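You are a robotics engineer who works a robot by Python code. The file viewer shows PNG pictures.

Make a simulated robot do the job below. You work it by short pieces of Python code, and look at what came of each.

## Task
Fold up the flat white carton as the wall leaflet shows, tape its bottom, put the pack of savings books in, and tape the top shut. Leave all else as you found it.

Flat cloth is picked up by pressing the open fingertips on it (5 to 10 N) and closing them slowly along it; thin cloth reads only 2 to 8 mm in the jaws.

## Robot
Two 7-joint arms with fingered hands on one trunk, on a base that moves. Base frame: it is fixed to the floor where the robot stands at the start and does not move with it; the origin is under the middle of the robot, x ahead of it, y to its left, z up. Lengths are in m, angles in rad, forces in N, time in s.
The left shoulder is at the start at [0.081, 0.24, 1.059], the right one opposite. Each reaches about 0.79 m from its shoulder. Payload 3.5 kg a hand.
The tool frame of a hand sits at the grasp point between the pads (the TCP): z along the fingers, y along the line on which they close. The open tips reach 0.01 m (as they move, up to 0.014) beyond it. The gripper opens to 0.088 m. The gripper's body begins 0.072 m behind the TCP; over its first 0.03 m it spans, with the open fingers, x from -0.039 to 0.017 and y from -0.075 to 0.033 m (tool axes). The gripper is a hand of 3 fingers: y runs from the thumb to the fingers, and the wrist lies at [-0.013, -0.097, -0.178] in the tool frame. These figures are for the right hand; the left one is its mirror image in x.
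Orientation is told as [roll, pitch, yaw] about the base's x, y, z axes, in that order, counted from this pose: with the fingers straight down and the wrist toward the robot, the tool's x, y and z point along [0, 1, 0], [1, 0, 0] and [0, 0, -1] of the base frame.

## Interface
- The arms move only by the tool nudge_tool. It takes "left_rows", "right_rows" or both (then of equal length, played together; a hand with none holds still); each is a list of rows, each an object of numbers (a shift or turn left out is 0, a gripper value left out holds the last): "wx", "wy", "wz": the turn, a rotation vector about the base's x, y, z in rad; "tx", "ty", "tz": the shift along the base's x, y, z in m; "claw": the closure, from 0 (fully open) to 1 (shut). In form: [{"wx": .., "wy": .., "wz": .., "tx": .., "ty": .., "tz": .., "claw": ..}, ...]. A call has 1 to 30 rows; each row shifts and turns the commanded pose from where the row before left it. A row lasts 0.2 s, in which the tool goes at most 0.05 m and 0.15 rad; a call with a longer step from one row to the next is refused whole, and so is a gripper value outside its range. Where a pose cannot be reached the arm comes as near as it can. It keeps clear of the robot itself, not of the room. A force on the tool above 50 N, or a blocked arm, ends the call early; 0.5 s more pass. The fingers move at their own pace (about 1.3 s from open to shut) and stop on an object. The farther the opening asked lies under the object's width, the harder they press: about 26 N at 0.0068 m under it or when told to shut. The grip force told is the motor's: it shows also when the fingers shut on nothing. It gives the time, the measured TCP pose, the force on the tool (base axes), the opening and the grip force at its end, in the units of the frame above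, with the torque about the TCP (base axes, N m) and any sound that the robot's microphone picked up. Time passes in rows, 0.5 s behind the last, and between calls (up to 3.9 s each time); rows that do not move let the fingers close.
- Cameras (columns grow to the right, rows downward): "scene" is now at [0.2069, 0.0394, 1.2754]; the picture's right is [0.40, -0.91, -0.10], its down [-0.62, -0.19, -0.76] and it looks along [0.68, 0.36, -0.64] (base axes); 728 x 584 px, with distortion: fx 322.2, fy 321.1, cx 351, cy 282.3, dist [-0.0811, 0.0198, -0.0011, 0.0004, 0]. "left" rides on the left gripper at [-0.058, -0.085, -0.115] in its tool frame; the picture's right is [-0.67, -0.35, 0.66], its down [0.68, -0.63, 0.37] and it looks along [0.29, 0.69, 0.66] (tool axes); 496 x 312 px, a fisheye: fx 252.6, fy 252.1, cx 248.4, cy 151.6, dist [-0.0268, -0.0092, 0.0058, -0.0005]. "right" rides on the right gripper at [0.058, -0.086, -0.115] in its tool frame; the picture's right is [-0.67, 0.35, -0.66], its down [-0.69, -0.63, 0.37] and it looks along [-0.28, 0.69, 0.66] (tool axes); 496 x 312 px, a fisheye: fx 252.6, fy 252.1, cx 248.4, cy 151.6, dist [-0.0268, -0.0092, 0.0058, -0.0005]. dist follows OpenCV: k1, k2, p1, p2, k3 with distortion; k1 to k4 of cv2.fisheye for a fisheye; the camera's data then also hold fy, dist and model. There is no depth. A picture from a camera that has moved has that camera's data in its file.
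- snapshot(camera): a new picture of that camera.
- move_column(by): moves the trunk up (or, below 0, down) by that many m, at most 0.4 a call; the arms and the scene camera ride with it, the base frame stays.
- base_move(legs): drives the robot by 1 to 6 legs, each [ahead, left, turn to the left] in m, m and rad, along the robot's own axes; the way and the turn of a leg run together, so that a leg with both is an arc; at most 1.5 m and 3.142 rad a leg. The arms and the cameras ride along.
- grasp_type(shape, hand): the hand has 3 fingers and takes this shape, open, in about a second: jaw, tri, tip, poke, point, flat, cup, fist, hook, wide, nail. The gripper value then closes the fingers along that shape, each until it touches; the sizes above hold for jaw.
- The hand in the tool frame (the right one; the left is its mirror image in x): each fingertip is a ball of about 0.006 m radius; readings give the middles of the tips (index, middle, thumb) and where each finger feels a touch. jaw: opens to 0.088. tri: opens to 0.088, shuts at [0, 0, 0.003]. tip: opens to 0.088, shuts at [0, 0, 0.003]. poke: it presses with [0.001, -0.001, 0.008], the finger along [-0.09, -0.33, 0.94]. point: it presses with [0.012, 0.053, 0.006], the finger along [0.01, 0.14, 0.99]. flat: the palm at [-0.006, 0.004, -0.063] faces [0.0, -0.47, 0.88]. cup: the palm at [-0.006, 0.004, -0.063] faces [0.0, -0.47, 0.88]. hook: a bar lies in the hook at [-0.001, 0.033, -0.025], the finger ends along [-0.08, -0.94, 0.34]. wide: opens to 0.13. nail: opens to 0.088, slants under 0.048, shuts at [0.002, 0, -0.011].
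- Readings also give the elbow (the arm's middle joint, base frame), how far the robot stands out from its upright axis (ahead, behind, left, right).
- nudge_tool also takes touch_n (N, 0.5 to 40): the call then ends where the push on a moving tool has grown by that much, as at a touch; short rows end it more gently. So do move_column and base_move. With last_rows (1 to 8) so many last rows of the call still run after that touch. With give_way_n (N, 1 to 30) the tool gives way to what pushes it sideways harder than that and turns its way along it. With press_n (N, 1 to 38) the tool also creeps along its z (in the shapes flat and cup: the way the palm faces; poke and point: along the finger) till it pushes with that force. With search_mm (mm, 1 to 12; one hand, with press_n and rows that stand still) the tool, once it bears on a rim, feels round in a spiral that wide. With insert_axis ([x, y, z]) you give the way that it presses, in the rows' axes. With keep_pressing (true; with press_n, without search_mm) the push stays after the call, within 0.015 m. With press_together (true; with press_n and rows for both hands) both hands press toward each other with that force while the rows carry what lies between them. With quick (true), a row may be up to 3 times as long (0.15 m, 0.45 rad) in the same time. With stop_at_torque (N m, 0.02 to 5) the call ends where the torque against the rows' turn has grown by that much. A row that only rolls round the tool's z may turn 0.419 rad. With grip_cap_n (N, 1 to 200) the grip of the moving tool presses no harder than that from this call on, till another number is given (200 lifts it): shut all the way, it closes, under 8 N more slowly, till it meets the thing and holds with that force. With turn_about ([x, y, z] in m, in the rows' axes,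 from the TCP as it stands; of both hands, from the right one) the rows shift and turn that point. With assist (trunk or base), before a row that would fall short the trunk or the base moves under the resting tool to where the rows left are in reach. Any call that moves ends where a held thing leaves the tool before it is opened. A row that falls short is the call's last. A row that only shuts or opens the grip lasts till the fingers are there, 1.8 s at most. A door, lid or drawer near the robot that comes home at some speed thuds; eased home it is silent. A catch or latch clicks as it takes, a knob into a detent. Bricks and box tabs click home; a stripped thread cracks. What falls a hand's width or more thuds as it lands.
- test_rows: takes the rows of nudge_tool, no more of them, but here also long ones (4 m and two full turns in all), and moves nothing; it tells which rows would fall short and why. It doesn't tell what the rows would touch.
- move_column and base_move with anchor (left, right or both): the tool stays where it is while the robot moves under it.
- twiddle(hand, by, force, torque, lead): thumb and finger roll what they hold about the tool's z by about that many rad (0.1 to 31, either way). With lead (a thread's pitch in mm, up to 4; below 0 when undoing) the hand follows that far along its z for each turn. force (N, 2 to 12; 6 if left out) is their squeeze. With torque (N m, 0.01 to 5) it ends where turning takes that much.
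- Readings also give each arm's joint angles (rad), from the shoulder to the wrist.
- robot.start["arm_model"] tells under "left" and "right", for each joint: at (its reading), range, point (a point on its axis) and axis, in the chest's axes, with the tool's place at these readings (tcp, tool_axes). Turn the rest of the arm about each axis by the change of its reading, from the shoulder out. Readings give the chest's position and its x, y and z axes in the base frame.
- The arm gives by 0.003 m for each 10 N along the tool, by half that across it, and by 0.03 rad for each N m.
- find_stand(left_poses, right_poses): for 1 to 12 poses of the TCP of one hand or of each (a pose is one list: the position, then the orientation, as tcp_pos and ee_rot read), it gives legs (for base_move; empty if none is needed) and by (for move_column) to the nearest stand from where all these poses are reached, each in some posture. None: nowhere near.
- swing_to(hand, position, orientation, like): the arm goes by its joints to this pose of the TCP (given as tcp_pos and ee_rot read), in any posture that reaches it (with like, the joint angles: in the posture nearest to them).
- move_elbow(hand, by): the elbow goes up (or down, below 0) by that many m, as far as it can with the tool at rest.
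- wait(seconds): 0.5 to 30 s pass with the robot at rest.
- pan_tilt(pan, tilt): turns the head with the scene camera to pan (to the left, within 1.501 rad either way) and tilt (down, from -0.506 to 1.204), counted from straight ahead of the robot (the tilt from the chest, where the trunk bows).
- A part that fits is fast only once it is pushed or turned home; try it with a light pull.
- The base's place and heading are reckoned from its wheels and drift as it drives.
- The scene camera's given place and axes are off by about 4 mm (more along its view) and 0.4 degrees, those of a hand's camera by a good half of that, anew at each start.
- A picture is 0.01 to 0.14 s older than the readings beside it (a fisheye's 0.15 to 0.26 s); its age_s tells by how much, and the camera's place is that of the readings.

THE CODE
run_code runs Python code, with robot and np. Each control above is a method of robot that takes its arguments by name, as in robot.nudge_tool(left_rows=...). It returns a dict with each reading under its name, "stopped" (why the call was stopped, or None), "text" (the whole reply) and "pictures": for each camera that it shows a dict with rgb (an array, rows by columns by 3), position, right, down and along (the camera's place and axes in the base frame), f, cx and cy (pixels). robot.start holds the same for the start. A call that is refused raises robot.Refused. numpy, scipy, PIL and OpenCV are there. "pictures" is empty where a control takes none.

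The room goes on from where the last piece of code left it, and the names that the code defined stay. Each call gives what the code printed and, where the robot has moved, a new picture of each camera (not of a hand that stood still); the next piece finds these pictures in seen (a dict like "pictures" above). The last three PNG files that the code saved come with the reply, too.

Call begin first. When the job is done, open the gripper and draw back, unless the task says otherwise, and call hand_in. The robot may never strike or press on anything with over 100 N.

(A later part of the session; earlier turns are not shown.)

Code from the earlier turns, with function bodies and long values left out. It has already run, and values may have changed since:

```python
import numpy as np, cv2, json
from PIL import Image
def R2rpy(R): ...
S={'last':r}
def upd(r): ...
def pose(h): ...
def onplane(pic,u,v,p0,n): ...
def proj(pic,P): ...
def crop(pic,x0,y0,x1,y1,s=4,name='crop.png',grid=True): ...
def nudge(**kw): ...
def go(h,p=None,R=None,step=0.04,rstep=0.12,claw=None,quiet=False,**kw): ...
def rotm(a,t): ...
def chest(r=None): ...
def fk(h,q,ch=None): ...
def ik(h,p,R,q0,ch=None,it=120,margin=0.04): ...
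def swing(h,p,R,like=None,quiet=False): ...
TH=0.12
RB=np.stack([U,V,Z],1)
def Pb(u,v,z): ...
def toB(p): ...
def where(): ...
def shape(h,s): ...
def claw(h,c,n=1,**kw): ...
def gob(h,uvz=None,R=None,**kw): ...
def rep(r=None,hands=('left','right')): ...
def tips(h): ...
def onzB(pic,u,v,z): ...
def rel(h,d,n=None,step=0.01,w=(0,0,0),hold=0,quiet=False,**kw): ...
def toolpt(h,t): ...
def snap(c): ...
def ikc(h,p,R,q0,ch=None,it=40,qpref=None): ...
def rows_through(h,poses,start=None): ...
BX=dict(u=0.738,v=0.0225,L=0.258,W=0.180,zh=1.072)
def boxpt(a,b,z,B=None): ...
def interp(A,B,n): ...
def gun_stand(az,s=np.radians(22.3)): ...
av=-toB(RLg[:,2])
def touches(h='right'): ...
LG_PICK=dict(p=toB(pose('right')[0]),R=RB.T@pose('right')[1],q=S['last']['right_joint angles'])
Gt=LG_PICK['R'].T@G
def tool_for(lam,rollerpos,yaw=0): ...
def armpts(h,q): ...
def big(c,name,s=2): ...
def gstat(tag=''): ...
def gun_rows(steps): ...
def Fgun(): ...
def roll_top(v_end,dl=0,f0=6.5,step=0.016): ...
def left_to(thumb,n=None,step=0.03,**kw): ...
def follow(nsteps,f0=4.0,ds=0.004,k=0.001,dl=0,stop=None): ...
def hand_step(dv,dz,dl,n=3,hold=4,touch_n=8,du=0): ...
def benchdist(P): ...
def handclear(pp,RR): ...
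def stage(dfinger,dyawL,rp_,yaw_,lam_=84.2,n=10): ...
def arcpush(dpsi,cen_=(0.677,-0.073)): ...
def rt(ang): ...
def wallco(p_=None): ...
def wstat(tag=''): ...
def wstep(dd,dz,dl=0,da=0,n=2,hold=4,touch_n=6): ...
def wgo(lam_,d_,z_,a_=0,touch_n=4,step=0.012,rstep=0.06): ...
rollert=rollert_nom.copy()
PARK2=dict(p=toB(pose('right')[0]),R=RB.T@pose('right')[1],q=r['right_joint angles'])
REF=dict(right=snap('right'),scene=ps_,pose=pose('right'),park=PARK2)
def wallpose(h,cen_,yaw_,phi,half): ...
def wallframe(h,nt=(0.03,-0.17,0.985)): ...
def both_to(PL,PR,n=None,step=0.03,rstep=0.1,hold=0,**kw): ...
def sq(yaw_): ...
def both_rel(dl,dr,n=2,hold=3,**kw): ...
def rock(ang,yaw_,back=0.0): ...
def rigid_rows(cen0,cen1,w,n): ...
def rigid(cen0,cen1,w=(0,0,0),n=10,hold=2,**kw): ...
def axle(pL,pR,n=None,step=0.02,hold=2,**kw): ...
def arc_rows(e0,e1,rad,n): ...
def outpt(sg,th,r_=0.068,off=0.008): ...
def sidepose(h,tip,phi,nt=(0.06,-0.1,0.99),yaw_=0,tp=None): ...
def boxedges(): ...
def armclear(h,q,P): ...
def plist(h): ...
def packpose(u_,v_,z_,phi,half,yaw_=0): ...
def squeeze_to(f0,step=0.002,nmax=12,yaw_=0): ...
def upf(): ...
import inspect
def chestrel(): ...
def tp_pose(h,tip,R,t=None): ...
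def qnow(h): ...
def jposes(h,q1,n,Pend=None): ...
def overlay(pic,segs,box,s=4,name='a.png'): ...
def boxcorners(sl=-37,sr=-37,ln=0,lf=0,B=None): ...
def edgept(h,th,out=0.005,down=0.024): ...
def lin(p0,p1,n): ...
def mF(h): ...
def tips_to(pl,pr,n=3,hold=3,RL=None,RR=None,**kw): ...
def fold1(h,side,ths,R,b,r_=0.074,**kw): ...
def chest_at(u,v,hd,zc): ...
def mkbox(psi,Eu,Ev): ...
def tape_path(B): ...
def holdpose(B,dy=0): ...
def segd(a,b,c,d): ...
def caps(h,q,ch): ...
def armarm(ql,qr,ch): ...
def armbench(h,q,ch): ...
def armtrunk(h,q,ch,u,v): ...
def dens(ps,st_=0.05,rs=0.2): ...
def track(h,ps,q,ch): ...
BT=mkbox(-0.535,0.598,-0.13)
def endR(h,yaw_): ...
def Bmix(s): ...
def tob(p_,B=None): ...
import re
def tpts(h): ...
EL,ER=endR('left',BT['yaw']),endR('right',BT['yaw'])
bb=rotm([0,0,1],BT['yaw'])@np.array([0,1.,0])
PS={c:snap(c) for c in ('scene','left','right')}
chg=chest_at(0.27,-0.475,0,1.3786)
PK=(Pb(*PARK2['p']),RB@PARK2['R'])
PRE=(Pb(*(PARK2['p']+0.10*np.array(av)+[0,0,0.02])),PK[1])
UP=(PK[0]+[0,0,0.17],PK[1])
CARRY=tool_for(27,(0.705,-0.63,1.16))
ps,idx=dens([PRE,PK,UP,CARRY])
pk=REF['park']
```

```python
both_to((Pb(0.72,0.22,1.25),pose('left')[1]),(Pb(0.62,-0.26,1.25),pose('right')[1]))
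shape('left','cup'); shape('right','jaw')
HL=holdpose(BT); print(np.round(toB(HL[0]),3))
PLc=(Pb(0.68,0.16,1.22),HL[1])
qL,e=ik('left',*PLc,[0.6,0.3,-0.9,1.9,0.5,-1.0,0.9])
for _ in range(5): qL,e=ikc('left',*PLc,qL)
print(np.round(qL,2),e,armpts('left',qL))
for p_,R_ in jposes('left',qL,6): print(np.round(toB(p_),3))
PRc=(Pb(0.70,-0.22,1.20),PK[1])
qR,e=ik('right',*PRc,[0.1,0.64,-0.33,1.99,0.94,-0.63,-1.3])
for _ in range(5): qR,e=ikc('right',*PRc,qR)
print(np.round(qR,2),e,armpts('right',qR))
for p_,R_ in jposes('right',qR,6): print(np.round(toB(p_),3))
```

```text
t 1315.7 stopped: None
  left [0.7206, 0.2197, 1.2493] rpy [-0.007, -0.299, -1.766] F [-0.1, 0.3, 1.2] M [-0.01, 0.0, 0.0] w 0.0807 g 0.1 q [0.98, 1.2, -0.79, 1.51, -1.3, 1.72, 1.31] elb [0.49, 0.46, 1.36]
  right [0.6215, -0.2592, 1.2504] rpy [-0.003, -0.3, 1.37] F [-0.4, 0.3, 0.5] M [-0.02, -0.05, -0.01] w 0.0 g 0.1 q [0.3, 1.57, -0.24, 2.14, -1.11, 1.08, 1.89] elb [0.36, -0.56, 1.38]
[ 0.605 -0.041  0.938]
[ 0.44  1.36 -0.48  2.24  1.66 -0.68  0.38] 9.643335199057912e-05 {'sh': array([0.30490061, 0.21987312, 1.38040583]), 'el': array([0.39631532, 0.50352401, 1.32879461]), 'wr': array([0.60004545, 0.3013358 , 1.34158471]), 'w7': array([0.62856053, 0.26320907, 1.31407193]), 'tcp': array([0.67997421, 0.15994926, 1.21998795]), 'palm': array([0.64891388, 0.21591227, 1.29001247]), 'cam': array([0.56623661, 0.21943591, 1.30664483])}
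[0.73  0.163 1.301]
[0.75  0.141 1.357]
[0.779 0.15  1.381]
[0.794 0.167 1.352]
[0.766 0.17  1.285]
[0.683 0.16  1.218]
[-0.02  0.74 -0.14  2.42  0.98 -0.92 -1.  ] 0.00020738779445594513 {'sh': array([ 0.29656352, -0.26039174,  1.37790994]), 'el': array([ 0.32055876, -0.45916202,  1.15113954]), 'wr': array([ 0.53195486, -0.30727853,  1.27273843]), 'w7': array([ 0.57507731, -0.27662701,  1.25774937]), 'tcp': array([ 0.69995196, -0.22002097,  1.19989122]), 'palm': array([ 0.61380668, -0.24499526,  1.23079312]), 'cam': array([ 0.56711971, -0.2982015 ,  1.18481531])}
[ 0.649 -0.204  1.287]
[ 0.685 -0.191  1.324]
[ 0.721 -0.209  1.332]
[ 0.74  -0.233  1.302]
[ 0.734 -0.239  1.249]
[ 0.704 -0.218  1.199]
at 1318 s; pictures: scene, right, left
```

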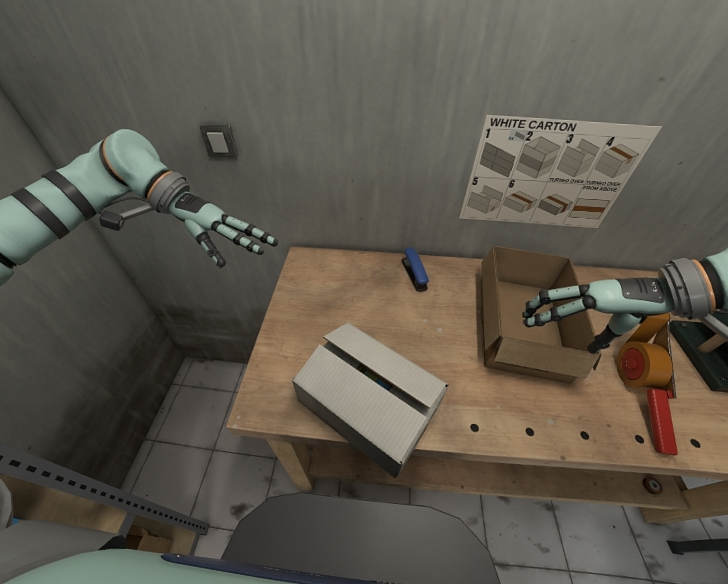

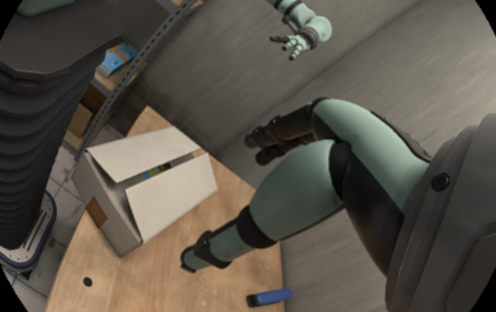

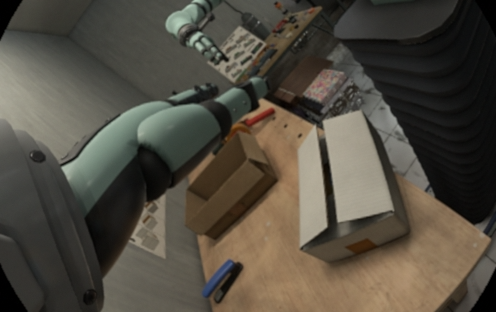

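```python
def robuv():
    x,y,h=S['last']['robot x, y, heading']; return toB([x,y,0])[:2],h-TH
def drive_to(u,v,hd=0,**kw):
    (u0,v0),h0=robuv(); d=rotm([0,0,1],-h0)@np.array([u-u0,v-v0,0])
    r_=upd(robot.base_move(legs=[[float(d[0]),float(d[1]),float(hd-h0)]],**kw)); print(r_['stopped']); where(); return r_
drive_to(0.268,-0.475)
dv=robuv()[0][1]+0.018
swing('left',Pb(0.68,0.16+dv,1.22),HL[1],like=qL); swing('right',Pb(0.70,-0.22+dv,1.20),PK[1],like=qR); where()
r=go('right',REF['pose'][0],REF['pose'][1],step=0.025,quiet=True,touch_n=5); rep(r,('right',))
cur=snap('right')
a_=cv2.resize(REF['right']['rgb'],None,fx=2,fy=2,interpolation=cv2.INTER_CUBIC); b_=cv2.resize(cur['rgb'],None,fx=2,fy=2,interpolation=cv2.INTER_CUBIC)
Image.fromarray((a_//2+b_//2)).save('a.png'); Image.fromarray(b_).save('b.png')
```

```text
None
robot uv [ 0.272 -0.473] hd 0.005 trunk [-0.452, 0.002]
  left [0.7036, -0.2382, 1.2495] rpy [-0.007, -0.298, -1.763] F [-0.4, 0.6, 0.0] w 0.0588 g 0.0 q [0.98, 1.2, -0.79, 1.51, -1.3, 1.72, 1.31] elb [0.48, 0.01, 1.36]
  right [0.6044, -0.7171, 1.2501] rpy [-0.004, -0.303, 1.373] F [0.8, 0.1, -1.0] w 0.0815 g 0.0 q [0.29, 1.58, -0.24, 2.14, -1.1, 1.08, 1.89] elb [0.35, -1.01, 1.39]
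t 1326.5 stopped: None
  left p [0.7113, -0.2113, 1.2191] rpy [-0.27, -0.366, -0.559] F [-0.4, 0.4, 0.6] M [-0.03, 0.03, -0.01] w 0.0588 g 0.0 cup
  q [0.496, 1.328, -0.517, 2.185, 1.689, -0.7, 0.349]
t 1329.8 stopped: None
  right p [0.7761, -0.5866, 1.2003] rpy [-1.219, -0.003, 1.627] F [-0.2, 0.0, -0.7] M [-0.03, 0.02, -0.01] w 0.0815 g 0.1 jaw
  q [0.068, 0.92, -0.264, 2.377, 0.829, -0.763, -0.81]
robot uv [ 0.272 -0.473] hd 0.005 trunk [-0.452, 0.002]
  left [0.6809, -0.2945, 1.2194] rpy [-0.272, -0.369, -0.681] F [-0.3, 0.2, -0.6] w 0.0588 g 0.1 q [0.5, 1.33, -0.52, 2.18, 1.69, -0.7, 0.35] elb [0.39, 0.04, 1.33]
  right [0.7003, -0.6753, 1.2003] rpy [-1.219, -0.003, 1.507] F [-0.2, 0.0, -0.7] w 0.0815 g 0.1 q [0.07, 0.92, -0.26, 2.38, 0.83, -0.76, -0.81] elb [0.33, -0.95, 1.19]
t 1337.1 stopped: None
  right [0.6929, -0.6596, 1.0308] rpy [-1.216, -0.003, 1.516] F [-0.3, -0.2, -0.3] M [0.0, 0.0, 0.0] w 0.0815 g 0.1 q [-0.06, 0.73, -0.52, 1.99, 0.56, -0.26, -1.2] elb [0.29, -0.91, 1.14]
at 1337 s; pictures: scene, right, left, a.png, b.png
```

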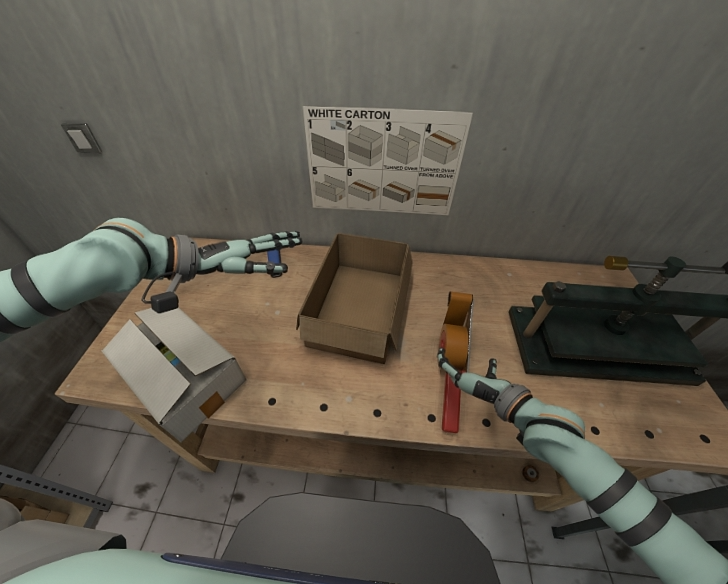

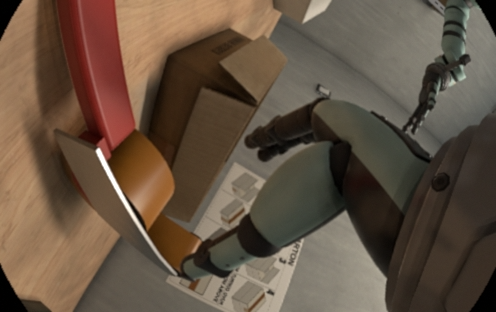

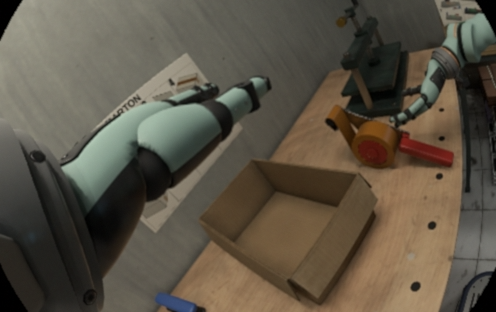

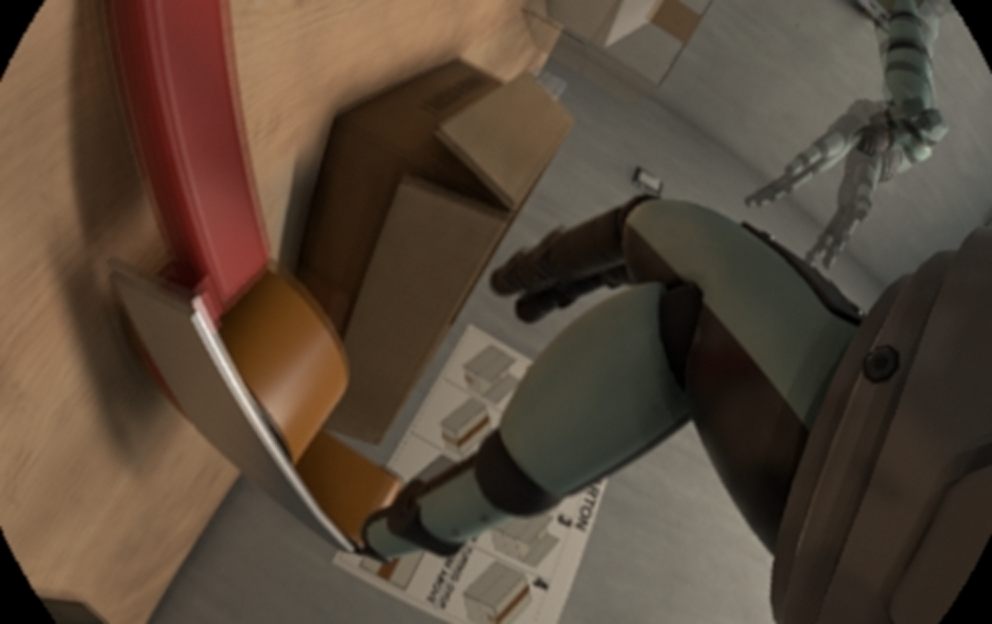

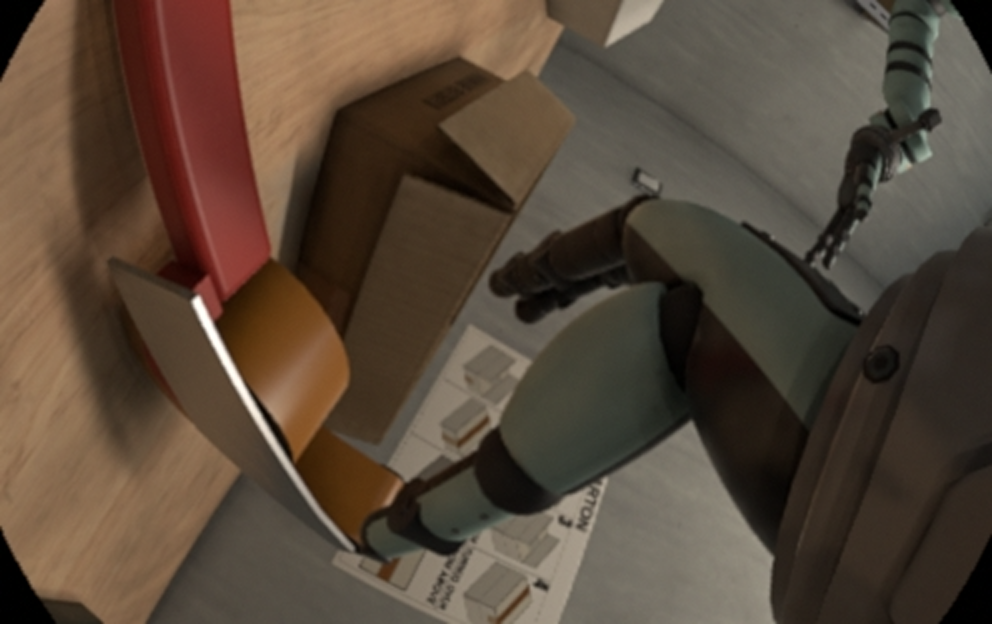

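```python
for (a0,b0),(a1,b1),z in (((196,315),(195,298),0.96),((111,273),(109,258),0.915),((265,270),(271,258),0.945),((401,186),(406,175),0.95),((508,218),(511,211),0.99)):
    P0=onzB(REF['right'],a0/2-.25,b0/2-.25,z); P1=onzB(cur,a1/2-.25,b1/2-.25,z); print(P0,P1,np.round(P1-P0,4))
print(REF['park'])
crop(snap('left'),310,90,470,190,s=7,name='a.png')
```

```text
[ 0.6663 -0.6968  0.96  ] [ 0.6617 -0.698   0.96  ] [-0.0046 -0.0012  0.    ]
[ 0.6878 -0.6961  0.915 ] [ 0.6835 -0.6967  0.915 ] [-0.0043 -0.0006  0.    ]
[ 0.7098 -0.6509  0.945 ] [ 0.708  -0.6491  0.945 ] [-0.0018  0.0018  0.    ]
[ 0.7415 -0.5453  0.95  ] [ 0.7363 -0.5442  0.95  ] [-0.0052  0.0011  0.    ]
[ 1.1114 -0.0905  0.99  ] [ 1.0915 -0.0922  0.99  ] [-0.0199 -0.0017  0.    ]
{'p': array([ 0.76577613, -0.66435034,  0.9464    ]), 'R': array([[-0.34385661,  0.05976058,  0.93711862],
       [ 0.02246677,  0.99821074, -0.05541273],
       [-0.93875336,  0.002     , -0.34458398]]), 'q': [1.077, 0.833, -2.101, 1.56, -0.867, -1.035, 1.625]}
at 1339 s; pictures: a.png
```

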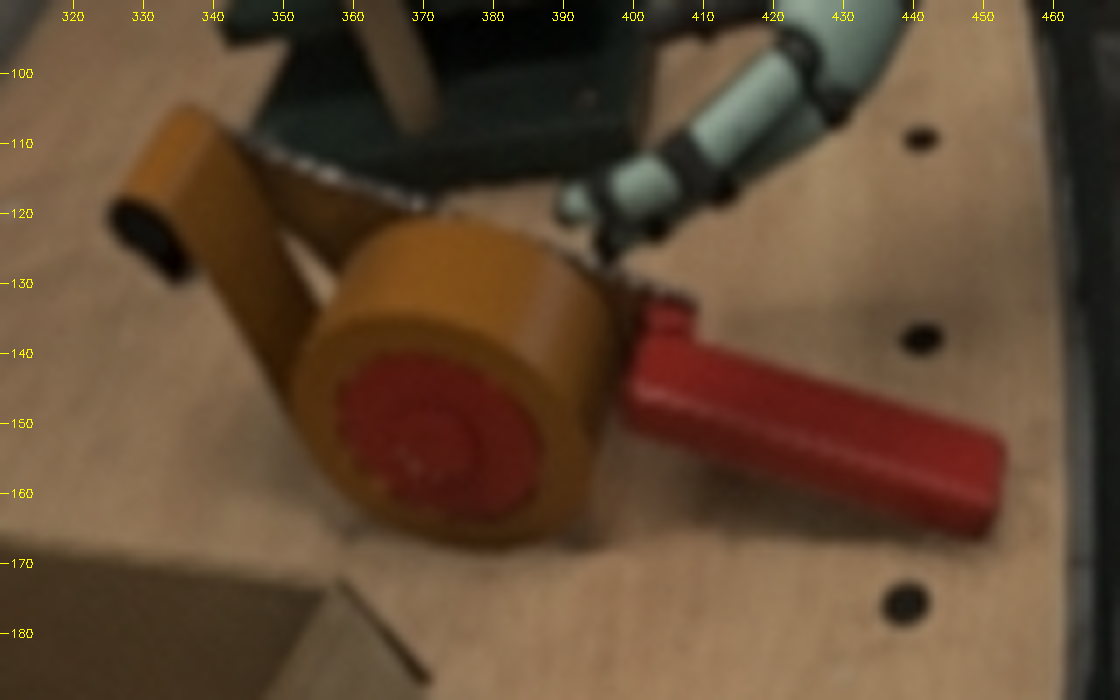

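```python
pk=PARK2['p']+np.array([-0.004,0,0]); Rk=RB@PARK2['R']
r=go('right',Pb(*(pk+0.07*av+[0,0,0.01])),Rk,step=0.012,quiet=True,touch_n=3); print(r['stopped'])
if not r['stopped']:
    r=go('right',Pb(*pk),Rk,step=0.008,quiet=True,touch_n=3); rep(r,('right',)); print(touches('right'))
crop(snap('left'),310,90,470,190,s=7,name='a.png'); big('right','r.png')
```

```text
None
t 1347.6 stopped: None
  right [0.7623, -0.6629, 0.9461] rpy [-1.217, -0.003, 1.516] F [-0.5, -1.0, 0.9] M [-0.0, 0.07, -0.03] w 0.0815 g 0.0 q [0.22, 0.68, -0.78, 1.47, 0.49, 0.1, -1.22] elb [0.37, -0.88, 1.14]
  >> right_touch: [-, -, [0.013, -0.0252, -0.0535]]
['right_touch: [-, -, [0.013, -0.0252, -0.0535]]']
at 1349 s; pictures: scene, right, a.png, r.png
```

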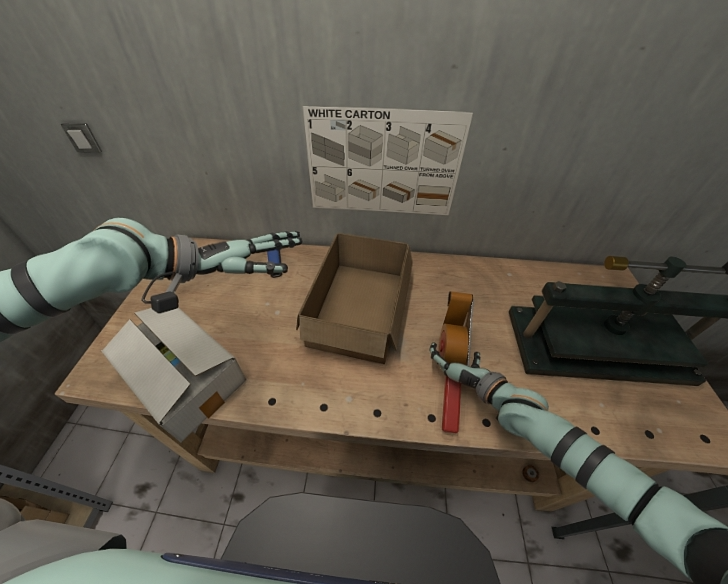

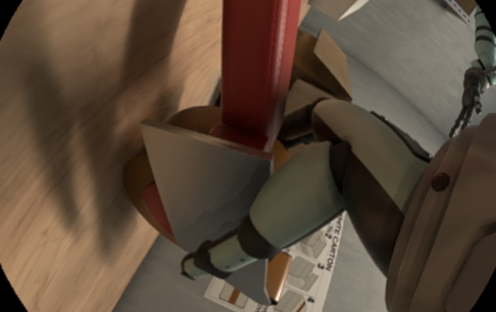

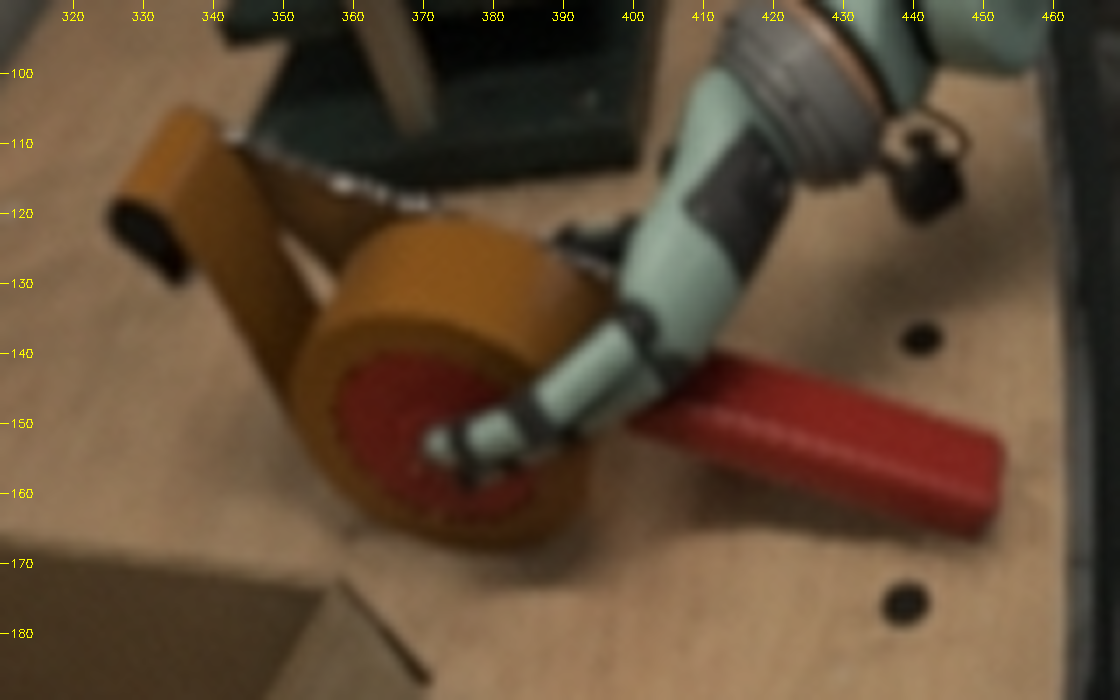

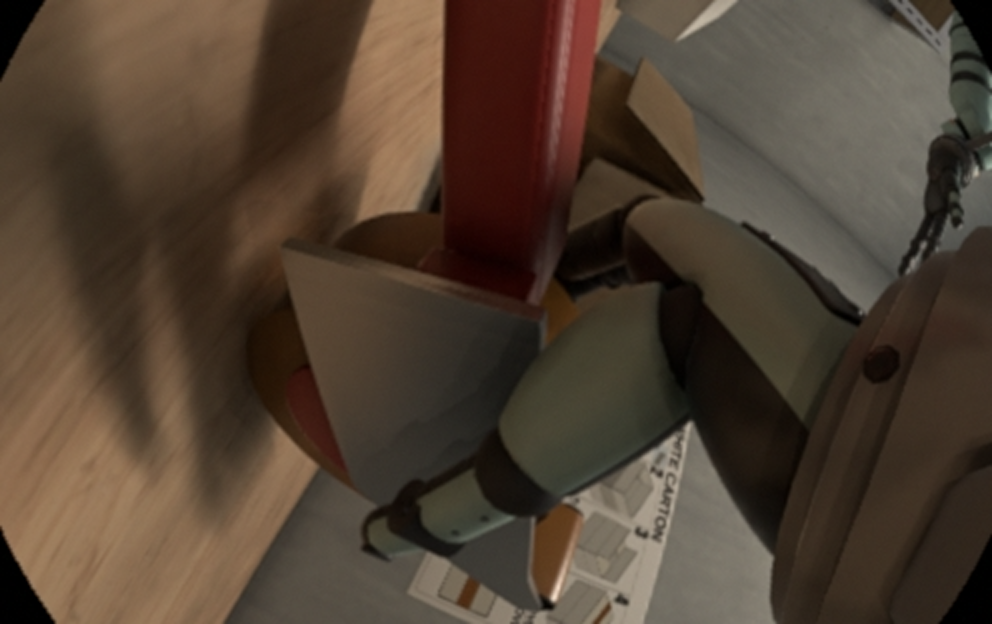

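```python
for c in (0.15,0.3,0.45,0.6,1.0):
    r=claw('right',c,n=2,grip_cap_n=200)
r=claw('right',1.0,n=3); rep(r,('right',))
PICK3=dict(p=toB(pose('right')[0]),R=RB.T@pose('right')[1],q=qnow('right'))
r=rel('right',[0,0,0.02],n=4,hold=3,quiet=True); rep(r,('right',))
r=rel('right',[0,0,0.15],n=10,hold=3,quiet=True); rep(r,('right',))
big('right','r.png'); big('left','l.png')
```

```text
t 1355.3 stopped: None
  right [0.7633, -0.6635, 0.9456] rpy [-1.219, -0.004, 1.514] F [1.4, -0.3, -0.3] M [0.01, 0.01, -0.08] w 0.0435 g 26.3 q [0.22, 0.68, -0.78, 1.47, 0.49, 0.1, -1.22] elb [0.37, -0.89, 1.14]
  >> left_mean force: [-0.21, 0.02, -0.07]
  >> right_mean force: [0.75, -0.2, -0.12]
  >> right_touch: [[0.0056, 0.0302, 0.0032], [-0.0093, 0.0306, 0.0034], [-0.0006, -0.0239, 0.0032]]
t 1356.9 stopped: None
  right [0.7622, -0.6654, 0.9647] rpy [-1.217, -0.001, 1.515] F [-0.1, -0.4, -4.2] M [-0.01, 0.03, 0.01] w 0.0433 g 26.7 q [0.21, 0.7, -0.74, 1.55, 0.51, 0.03, -1.19] elb [0.36, -0.89, 1.15]
  >> left_mean force: [-0.15, 0.03, 0.08]
  >> right_mean force: [-0.07, 0.0, -4.12]
  >> right_touch: [[0.0056, 0.0296, 0.0029], [-0.0089, 0.0296, 0.0028], [0.0016, -0.024, 0.0027]]
t 1359.6 stopped: None
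  right [0.7624, -0.6658, 1.1162] rpy [-1.217, -0.001, 1.515] F [0.2, -0.0, -4.7] M [-0.02, 0.01, 0.0] w 0.0432 g 26.1 q [0.2, 0.84, -0.5, 2.02, 0.7, -0.47, -0.98] elb [0.37, -0.92, 1.18]
  >> left_mean force: [0.35, -0.04, 0.06]
  >> right_mean force: [0.18, -0.1, -4.14]
  >> right_touch: [[0.0061, 0.0303, 0.004], [-0.0078, 0.0303, 0.0026], [0.0001, -0.0242, 0.0031]]
at 1360 s; pictures: scene, right, r.png, l.png
```

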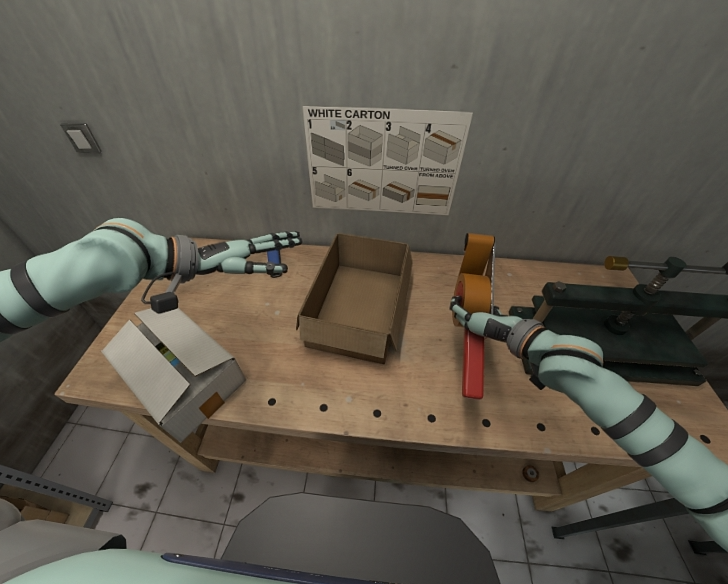

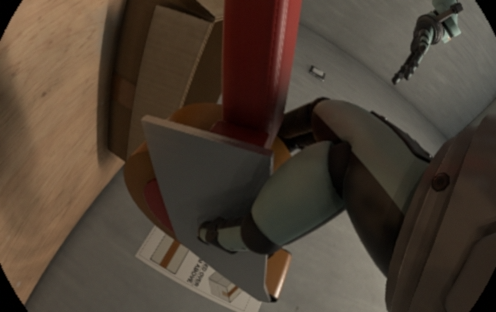

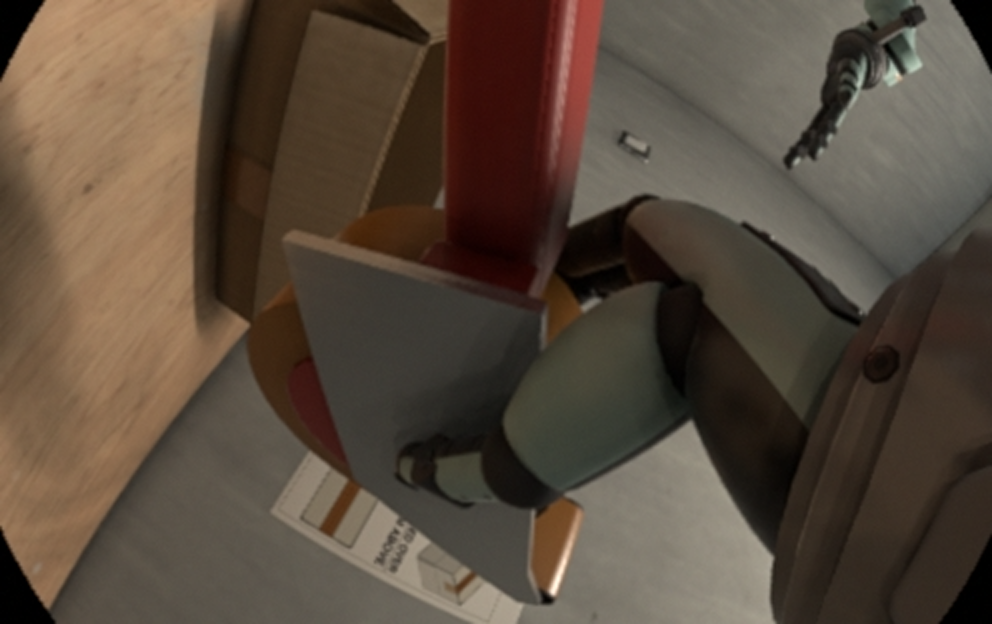

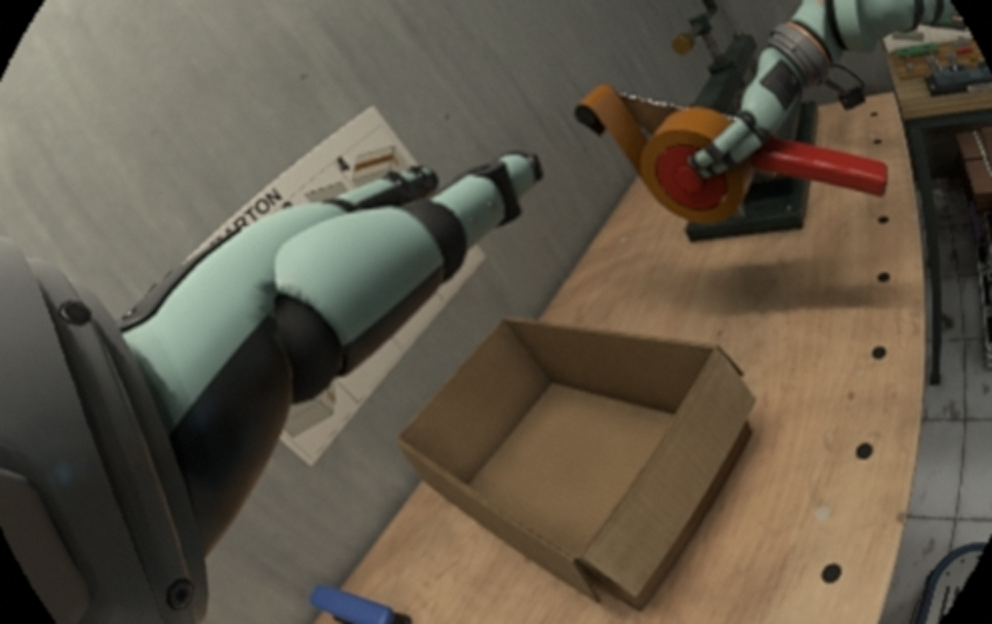

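```python
NOM=snap('right')
ps=interp(pose('right'),CARRY,28)
for p_,R_ in ps[::4]+[ps[-1]]:
    g=lambda x: np.round(toB(p_+R_@(rollert+Gt@np.array(x))),2).tolist()
    print(g([0,0,0]),g([0.1035,-0.06,0]),g([0.285,-0.031,0]))
print(np.round(tips('left'),2).tolist())
rr=rows_through('right',ps); t=robot.test_rows(right_rows=rr)['text']; print(t[:200])
if t.startswith('every'):
    r=nudge(right_rows=rr+[{'tx':0.}]*2); rep(r,('right',))
big('right','r.png'); big('left','l.png')
```

```text
[0.87, -0.67, 1.2] [0.79, -0.66, 1.11] [0.61, -0.64, 1.08]
[0.87, -0.7, 1.19] [0.78, -0.66, 1.13] [0.6, -0.62, 1.15]
[0.86, -0.71, 1.17] [0.76, -0.65, 1.15] [0.6, -0.61, 1.23]
[0.84, -0.71, 1.15] [0.75, -0.64, 1.17] [0.61, -0.62, 1.29]
[0.81, -0.71, 1.14] [0.74, -0.64, 1.2] [0.64, -0.64, 1.35]
[0.78, -0.68, 1.13] [0.72, -0.63, 1.23] [0.66, -0.67, 1.4]
[0.74, -0.66, 1.14] [0.71, -0.63, 1.26] [0.69, -0.7, 1.42]
[0.7, -0.63, 1.16] [0.7, -0.62, 1.28] [0.7, -0.73, 1.43]
[[0.73, -0.34, 1.28], [0.75, -0.33, 1.27], [0.67, -0.33, 1.27]]
every row is in reach
right fingertips at the last pose, as now bent (base frame): [[0.801, -0.556, 1.292], [0.802, -0.561, 1.281], [0.742, -0.566, 1.288]]
t 1366.4 stopped: None
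  right [0.6953, -0.6539, 1.2892] rpy [1.209, -0.001, 0.005] F [-0.9, 0.2, -4.0] M [-0.02, 0.01, 0.02] w 0.042 g 26.6 q [0.25, 0.99, -0.06, 2.15, 1.76, -0.91, 1.26] elb [0.37, -0.96, 1.23]
  >> left_mean force: [0.09, -0.03, -0.02]
  >> right_mean force: [0.15, 0.16, -3.99]
  >> right_touch: [[0.0049, 0.0293, 0.0029], [-0.0085, 0.0288, 0.0035], [-0.0006, -0.0249, 0.0033]]
at 1366 s; pictures: scene, right, r.png, l.png
```

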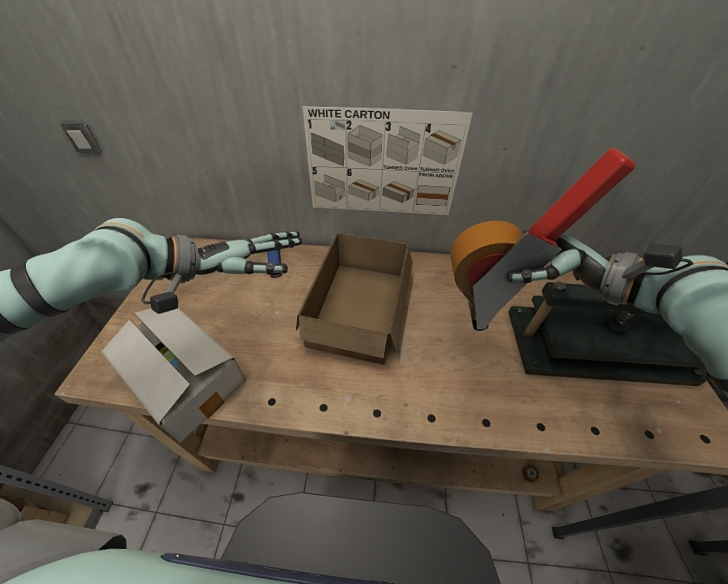

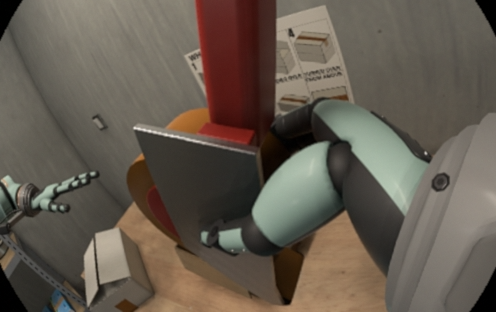

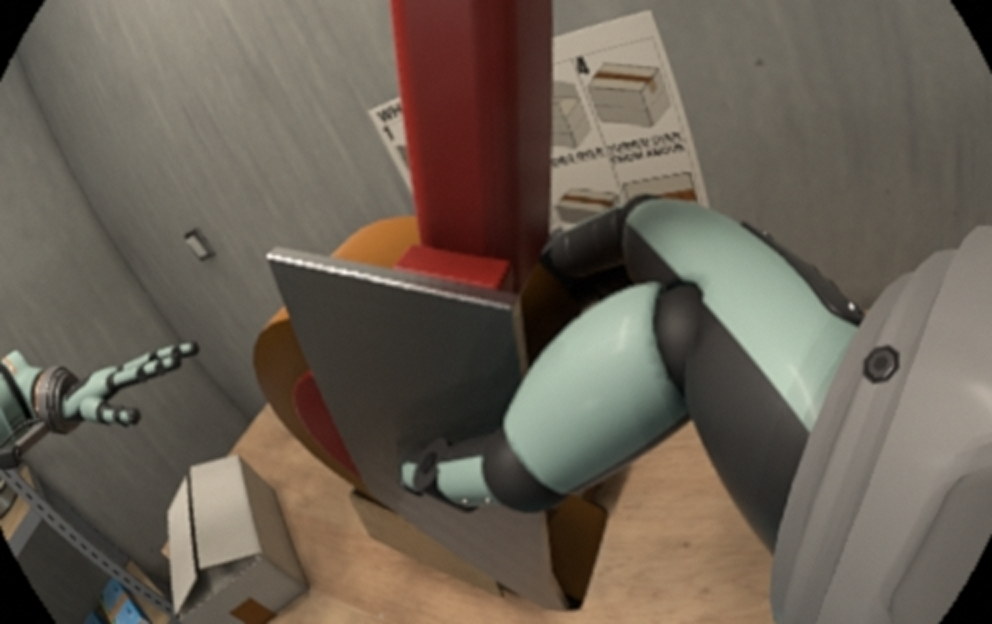

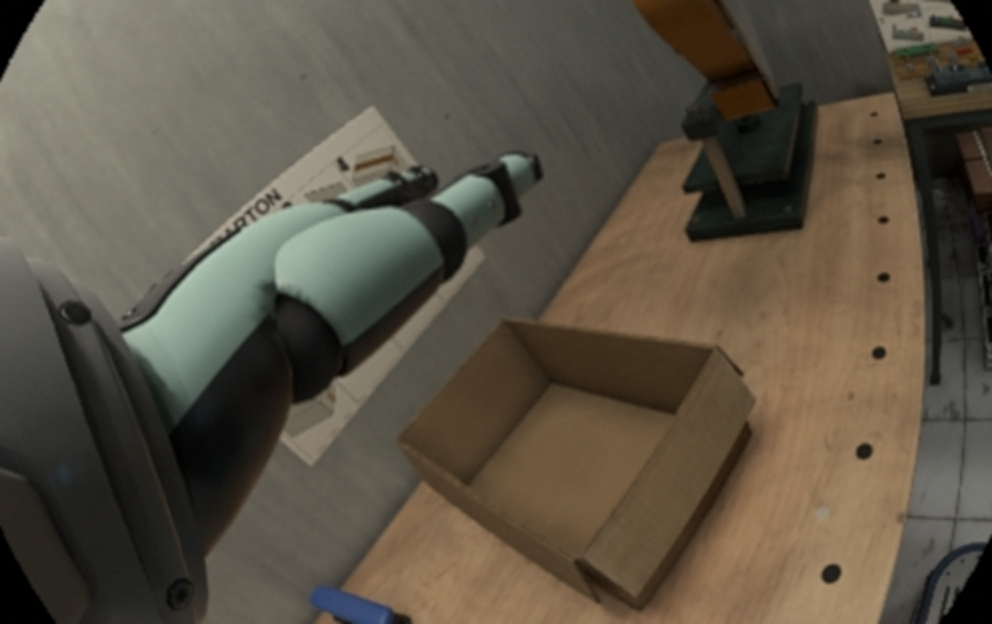

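```python
def inplane(pic,x,y,P=None,y0=-0.0245):
    p_,R_=P or pose('right'); X=onplane(pic,x,y,p_+R_@np.array([0,y0,0]),R_[:,1]); return R_.T@(X-p_)
def toolcam(pic):
    # camera pose in tool frame is fixed, so use the present pose with a fresh picture's geometry
    return pic
cur=snap('right')
def sag(pts,pic=None):
    pic=pic or snap('right'); nom=[(286,237),(545,305),(538,598)]
    A=np.array([inplane(pic,x/2-.25,y/2-.25)[[0,2]] for x,y in nom]); B=np.array([inplane(pic,x/2-.25,y/2-.25)[[0,2]] for x,y in pts])
    a=A-A.mean(0); b=B-B.mean(0); th=np.arctan2((a[:,0]*b[:,1]-a[:,1]*b[:,0]).sum(),(a*b).sum())
    M=np.array([[np.cos(th),-np.sin(th)],[np.sin(th),np.cos(th)]]); t_=B.mean(0)-M@A.mean(0)
    rl=M@rollert[[0,2]]+t_
    print('A',np.round(A,4).tolist(),'B',np.round(B,4).tolist(),'rot %.1f'%np.degrees(th),'shift',np.round(t_,4),'roller',np.round(rl,4),'angle %.1f'%np.degrees(np.arctan2(rl[1],-rl[0]))); return th,t_,rl
sag([(268,255),(518,300),(568,607)],cur)
r=gob('left',[0.77,-0.33,1.17],step=0.02)
r=upd(robot.move_elbow(hand='left',by=-0.2)); where(); print(r['stands out'])
```

```text
A [[0.071, -0.0275], [0.0309, -0.0644], [-0.0989, 0.0526]] B [[0.072, -0.0175], [0.034, -0.0609], [-0.1097, 0.0432]] rot 6.5 shift [-0.0037  0.0012] roller [-0.1228  0.0555] angle 24.3
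t 1368.0 stopped: None
  left [0.7699, -0.3313, 1.1696] rpy [-0.274, -0.367, -0.68] F [0.9, 0.9, 0.4] M [0.0, 0.01, 0.01] w 0.0588 g 0.0 q [0.68, 1.0, -0.68, 1.82, 1.64, -0.77, 0.22] elb [0.46, -0.01, 1.27]
  >> right_touch: [[0.005, 0.0287, 0.003], [-0.01, 0.0297, 0.0034], [-0.0013, -0.0245, 0.0031]]
robot uv [ 0.272 -0.473] hd 0.005 trunk [-0.452, 0.002]
  left [0.769, -0.332, 1.1702] rpy [-0.275, -0.367, -0.677] F [-0.0, -0.9, -0.1] w 0.0588 g 0.1 q [0.46, 0.27, 0.08, 1.8, 1.5, -1.7, 0.22] elb [0.45, -0.16, 1.14]
  right [0.6958, -0.6541, 1.2894] rpy [1.212, -0.003, 0.003] F [0.7, -0.2, -4.1] w 0.042 g 25.8 q [0.25, 0.99, -0.06, 2.15, 1.76, -0.91, 1.27] elb [0.37, -0.96, 1.23]
[0.579, 0.249, 0.366, 0.566]
at 1369 s; pictures: scene, left
```

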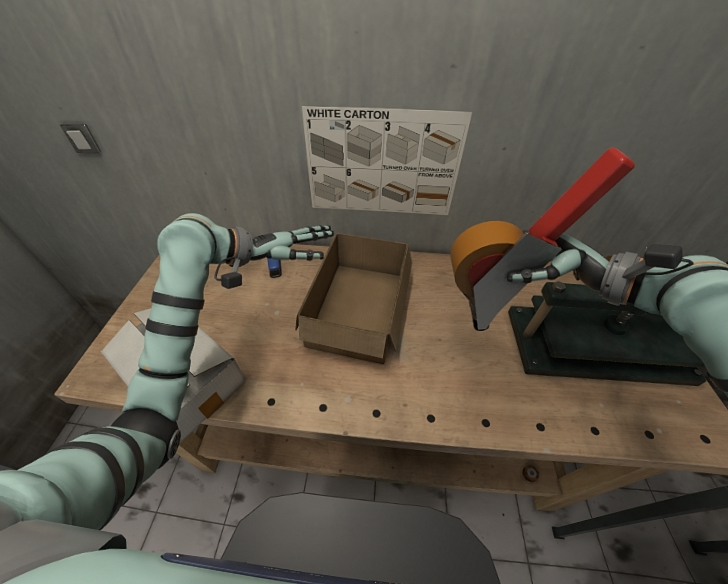

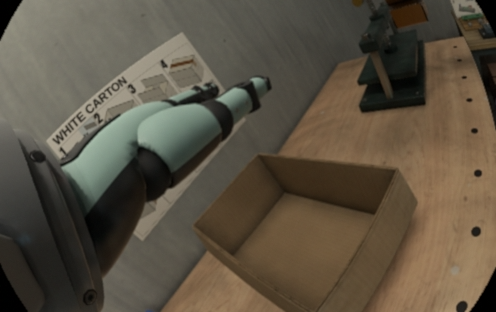

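```python
drive_to(0.13,0.04)
r=upd(robot.move_column(by=-0.05)); print(r['stopped'])
r=upd(robot.move_column(by=-0.058,anchor='both')); print(r['stopped']); where(); print(np.round(toB(chest()[0]),3))
r=upd(robot.pan_tilt(pan=-0.1,tilt=0.7))
PS={c:snap(c) for c in ('scene','left','right')}
uv=proj(PS['scene'],[Pb(BX['u'],BX['v'],0.95)])[0]; x0,y0=int(uv[0]-110),int(uv[1]-90)
overlay(PS['scene'],boxcorners(85,85,64,64),(x0,y0,x0+220,y0+180),s=5); print(x0,y0)
overlay(PS['left'],boxcorners(85,85,64,64),(0,0,496,312),s=2,name='b.png')
```

```text
None
robot uv [0.132 0.046] hd -0.019 trunk [-0.453, 0.002]
  left [0.6335, 0.1736, 1.1706] rpy [-0.27, -0.365, -0.699] F [1.0, -0.6, 0.0] w 0.0588 g 0.0 q [0.46, 0.28, 0.08, 1.8, 1.5, -1.69, 0.22] elb [0.32, 0.35, 1.14]
  right [0.5546, -0.149, 1.2893] rpy [1.215, 0.0, -0.015] F [-0.0, -1.2, -4.7] w 0.042 g 25.7 q [0.25, 0.99, -0.06, 2.15, 1.76, -0.91, 1.26] elb [0.22, -0.45, 1.23]
None
None
robot uv [0.132 0.046] hd -0.019 trunk [-0.345, 0.11]
  left [0.6317, 0.1769, 1.1211] rpy [-0.272, -0.368, -0.697] F [-0.6, 0.7, -0.4] w 0.0588 g 0.1 q [0.65, 0.89, -0.36, 1.9, 1.66, -1.14, 0.4] elb [0.34, 0.49, 1.14]
  right [0.5535, -0.1455, 1.2404] rpy [1.21, -0.001, -0.013] F [-0.2, 0.2, -4.6] w 0.0419 g 25.8 q [0.4, 1.42, -0.2, 2.2, 1.91, -0.57, 1.28] elb [0.23, -0.49, 1.24]
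[0.114 0.041 1.271]
241 239
at 1377 s; pictures: scene, right, left, a.png, b.png
```

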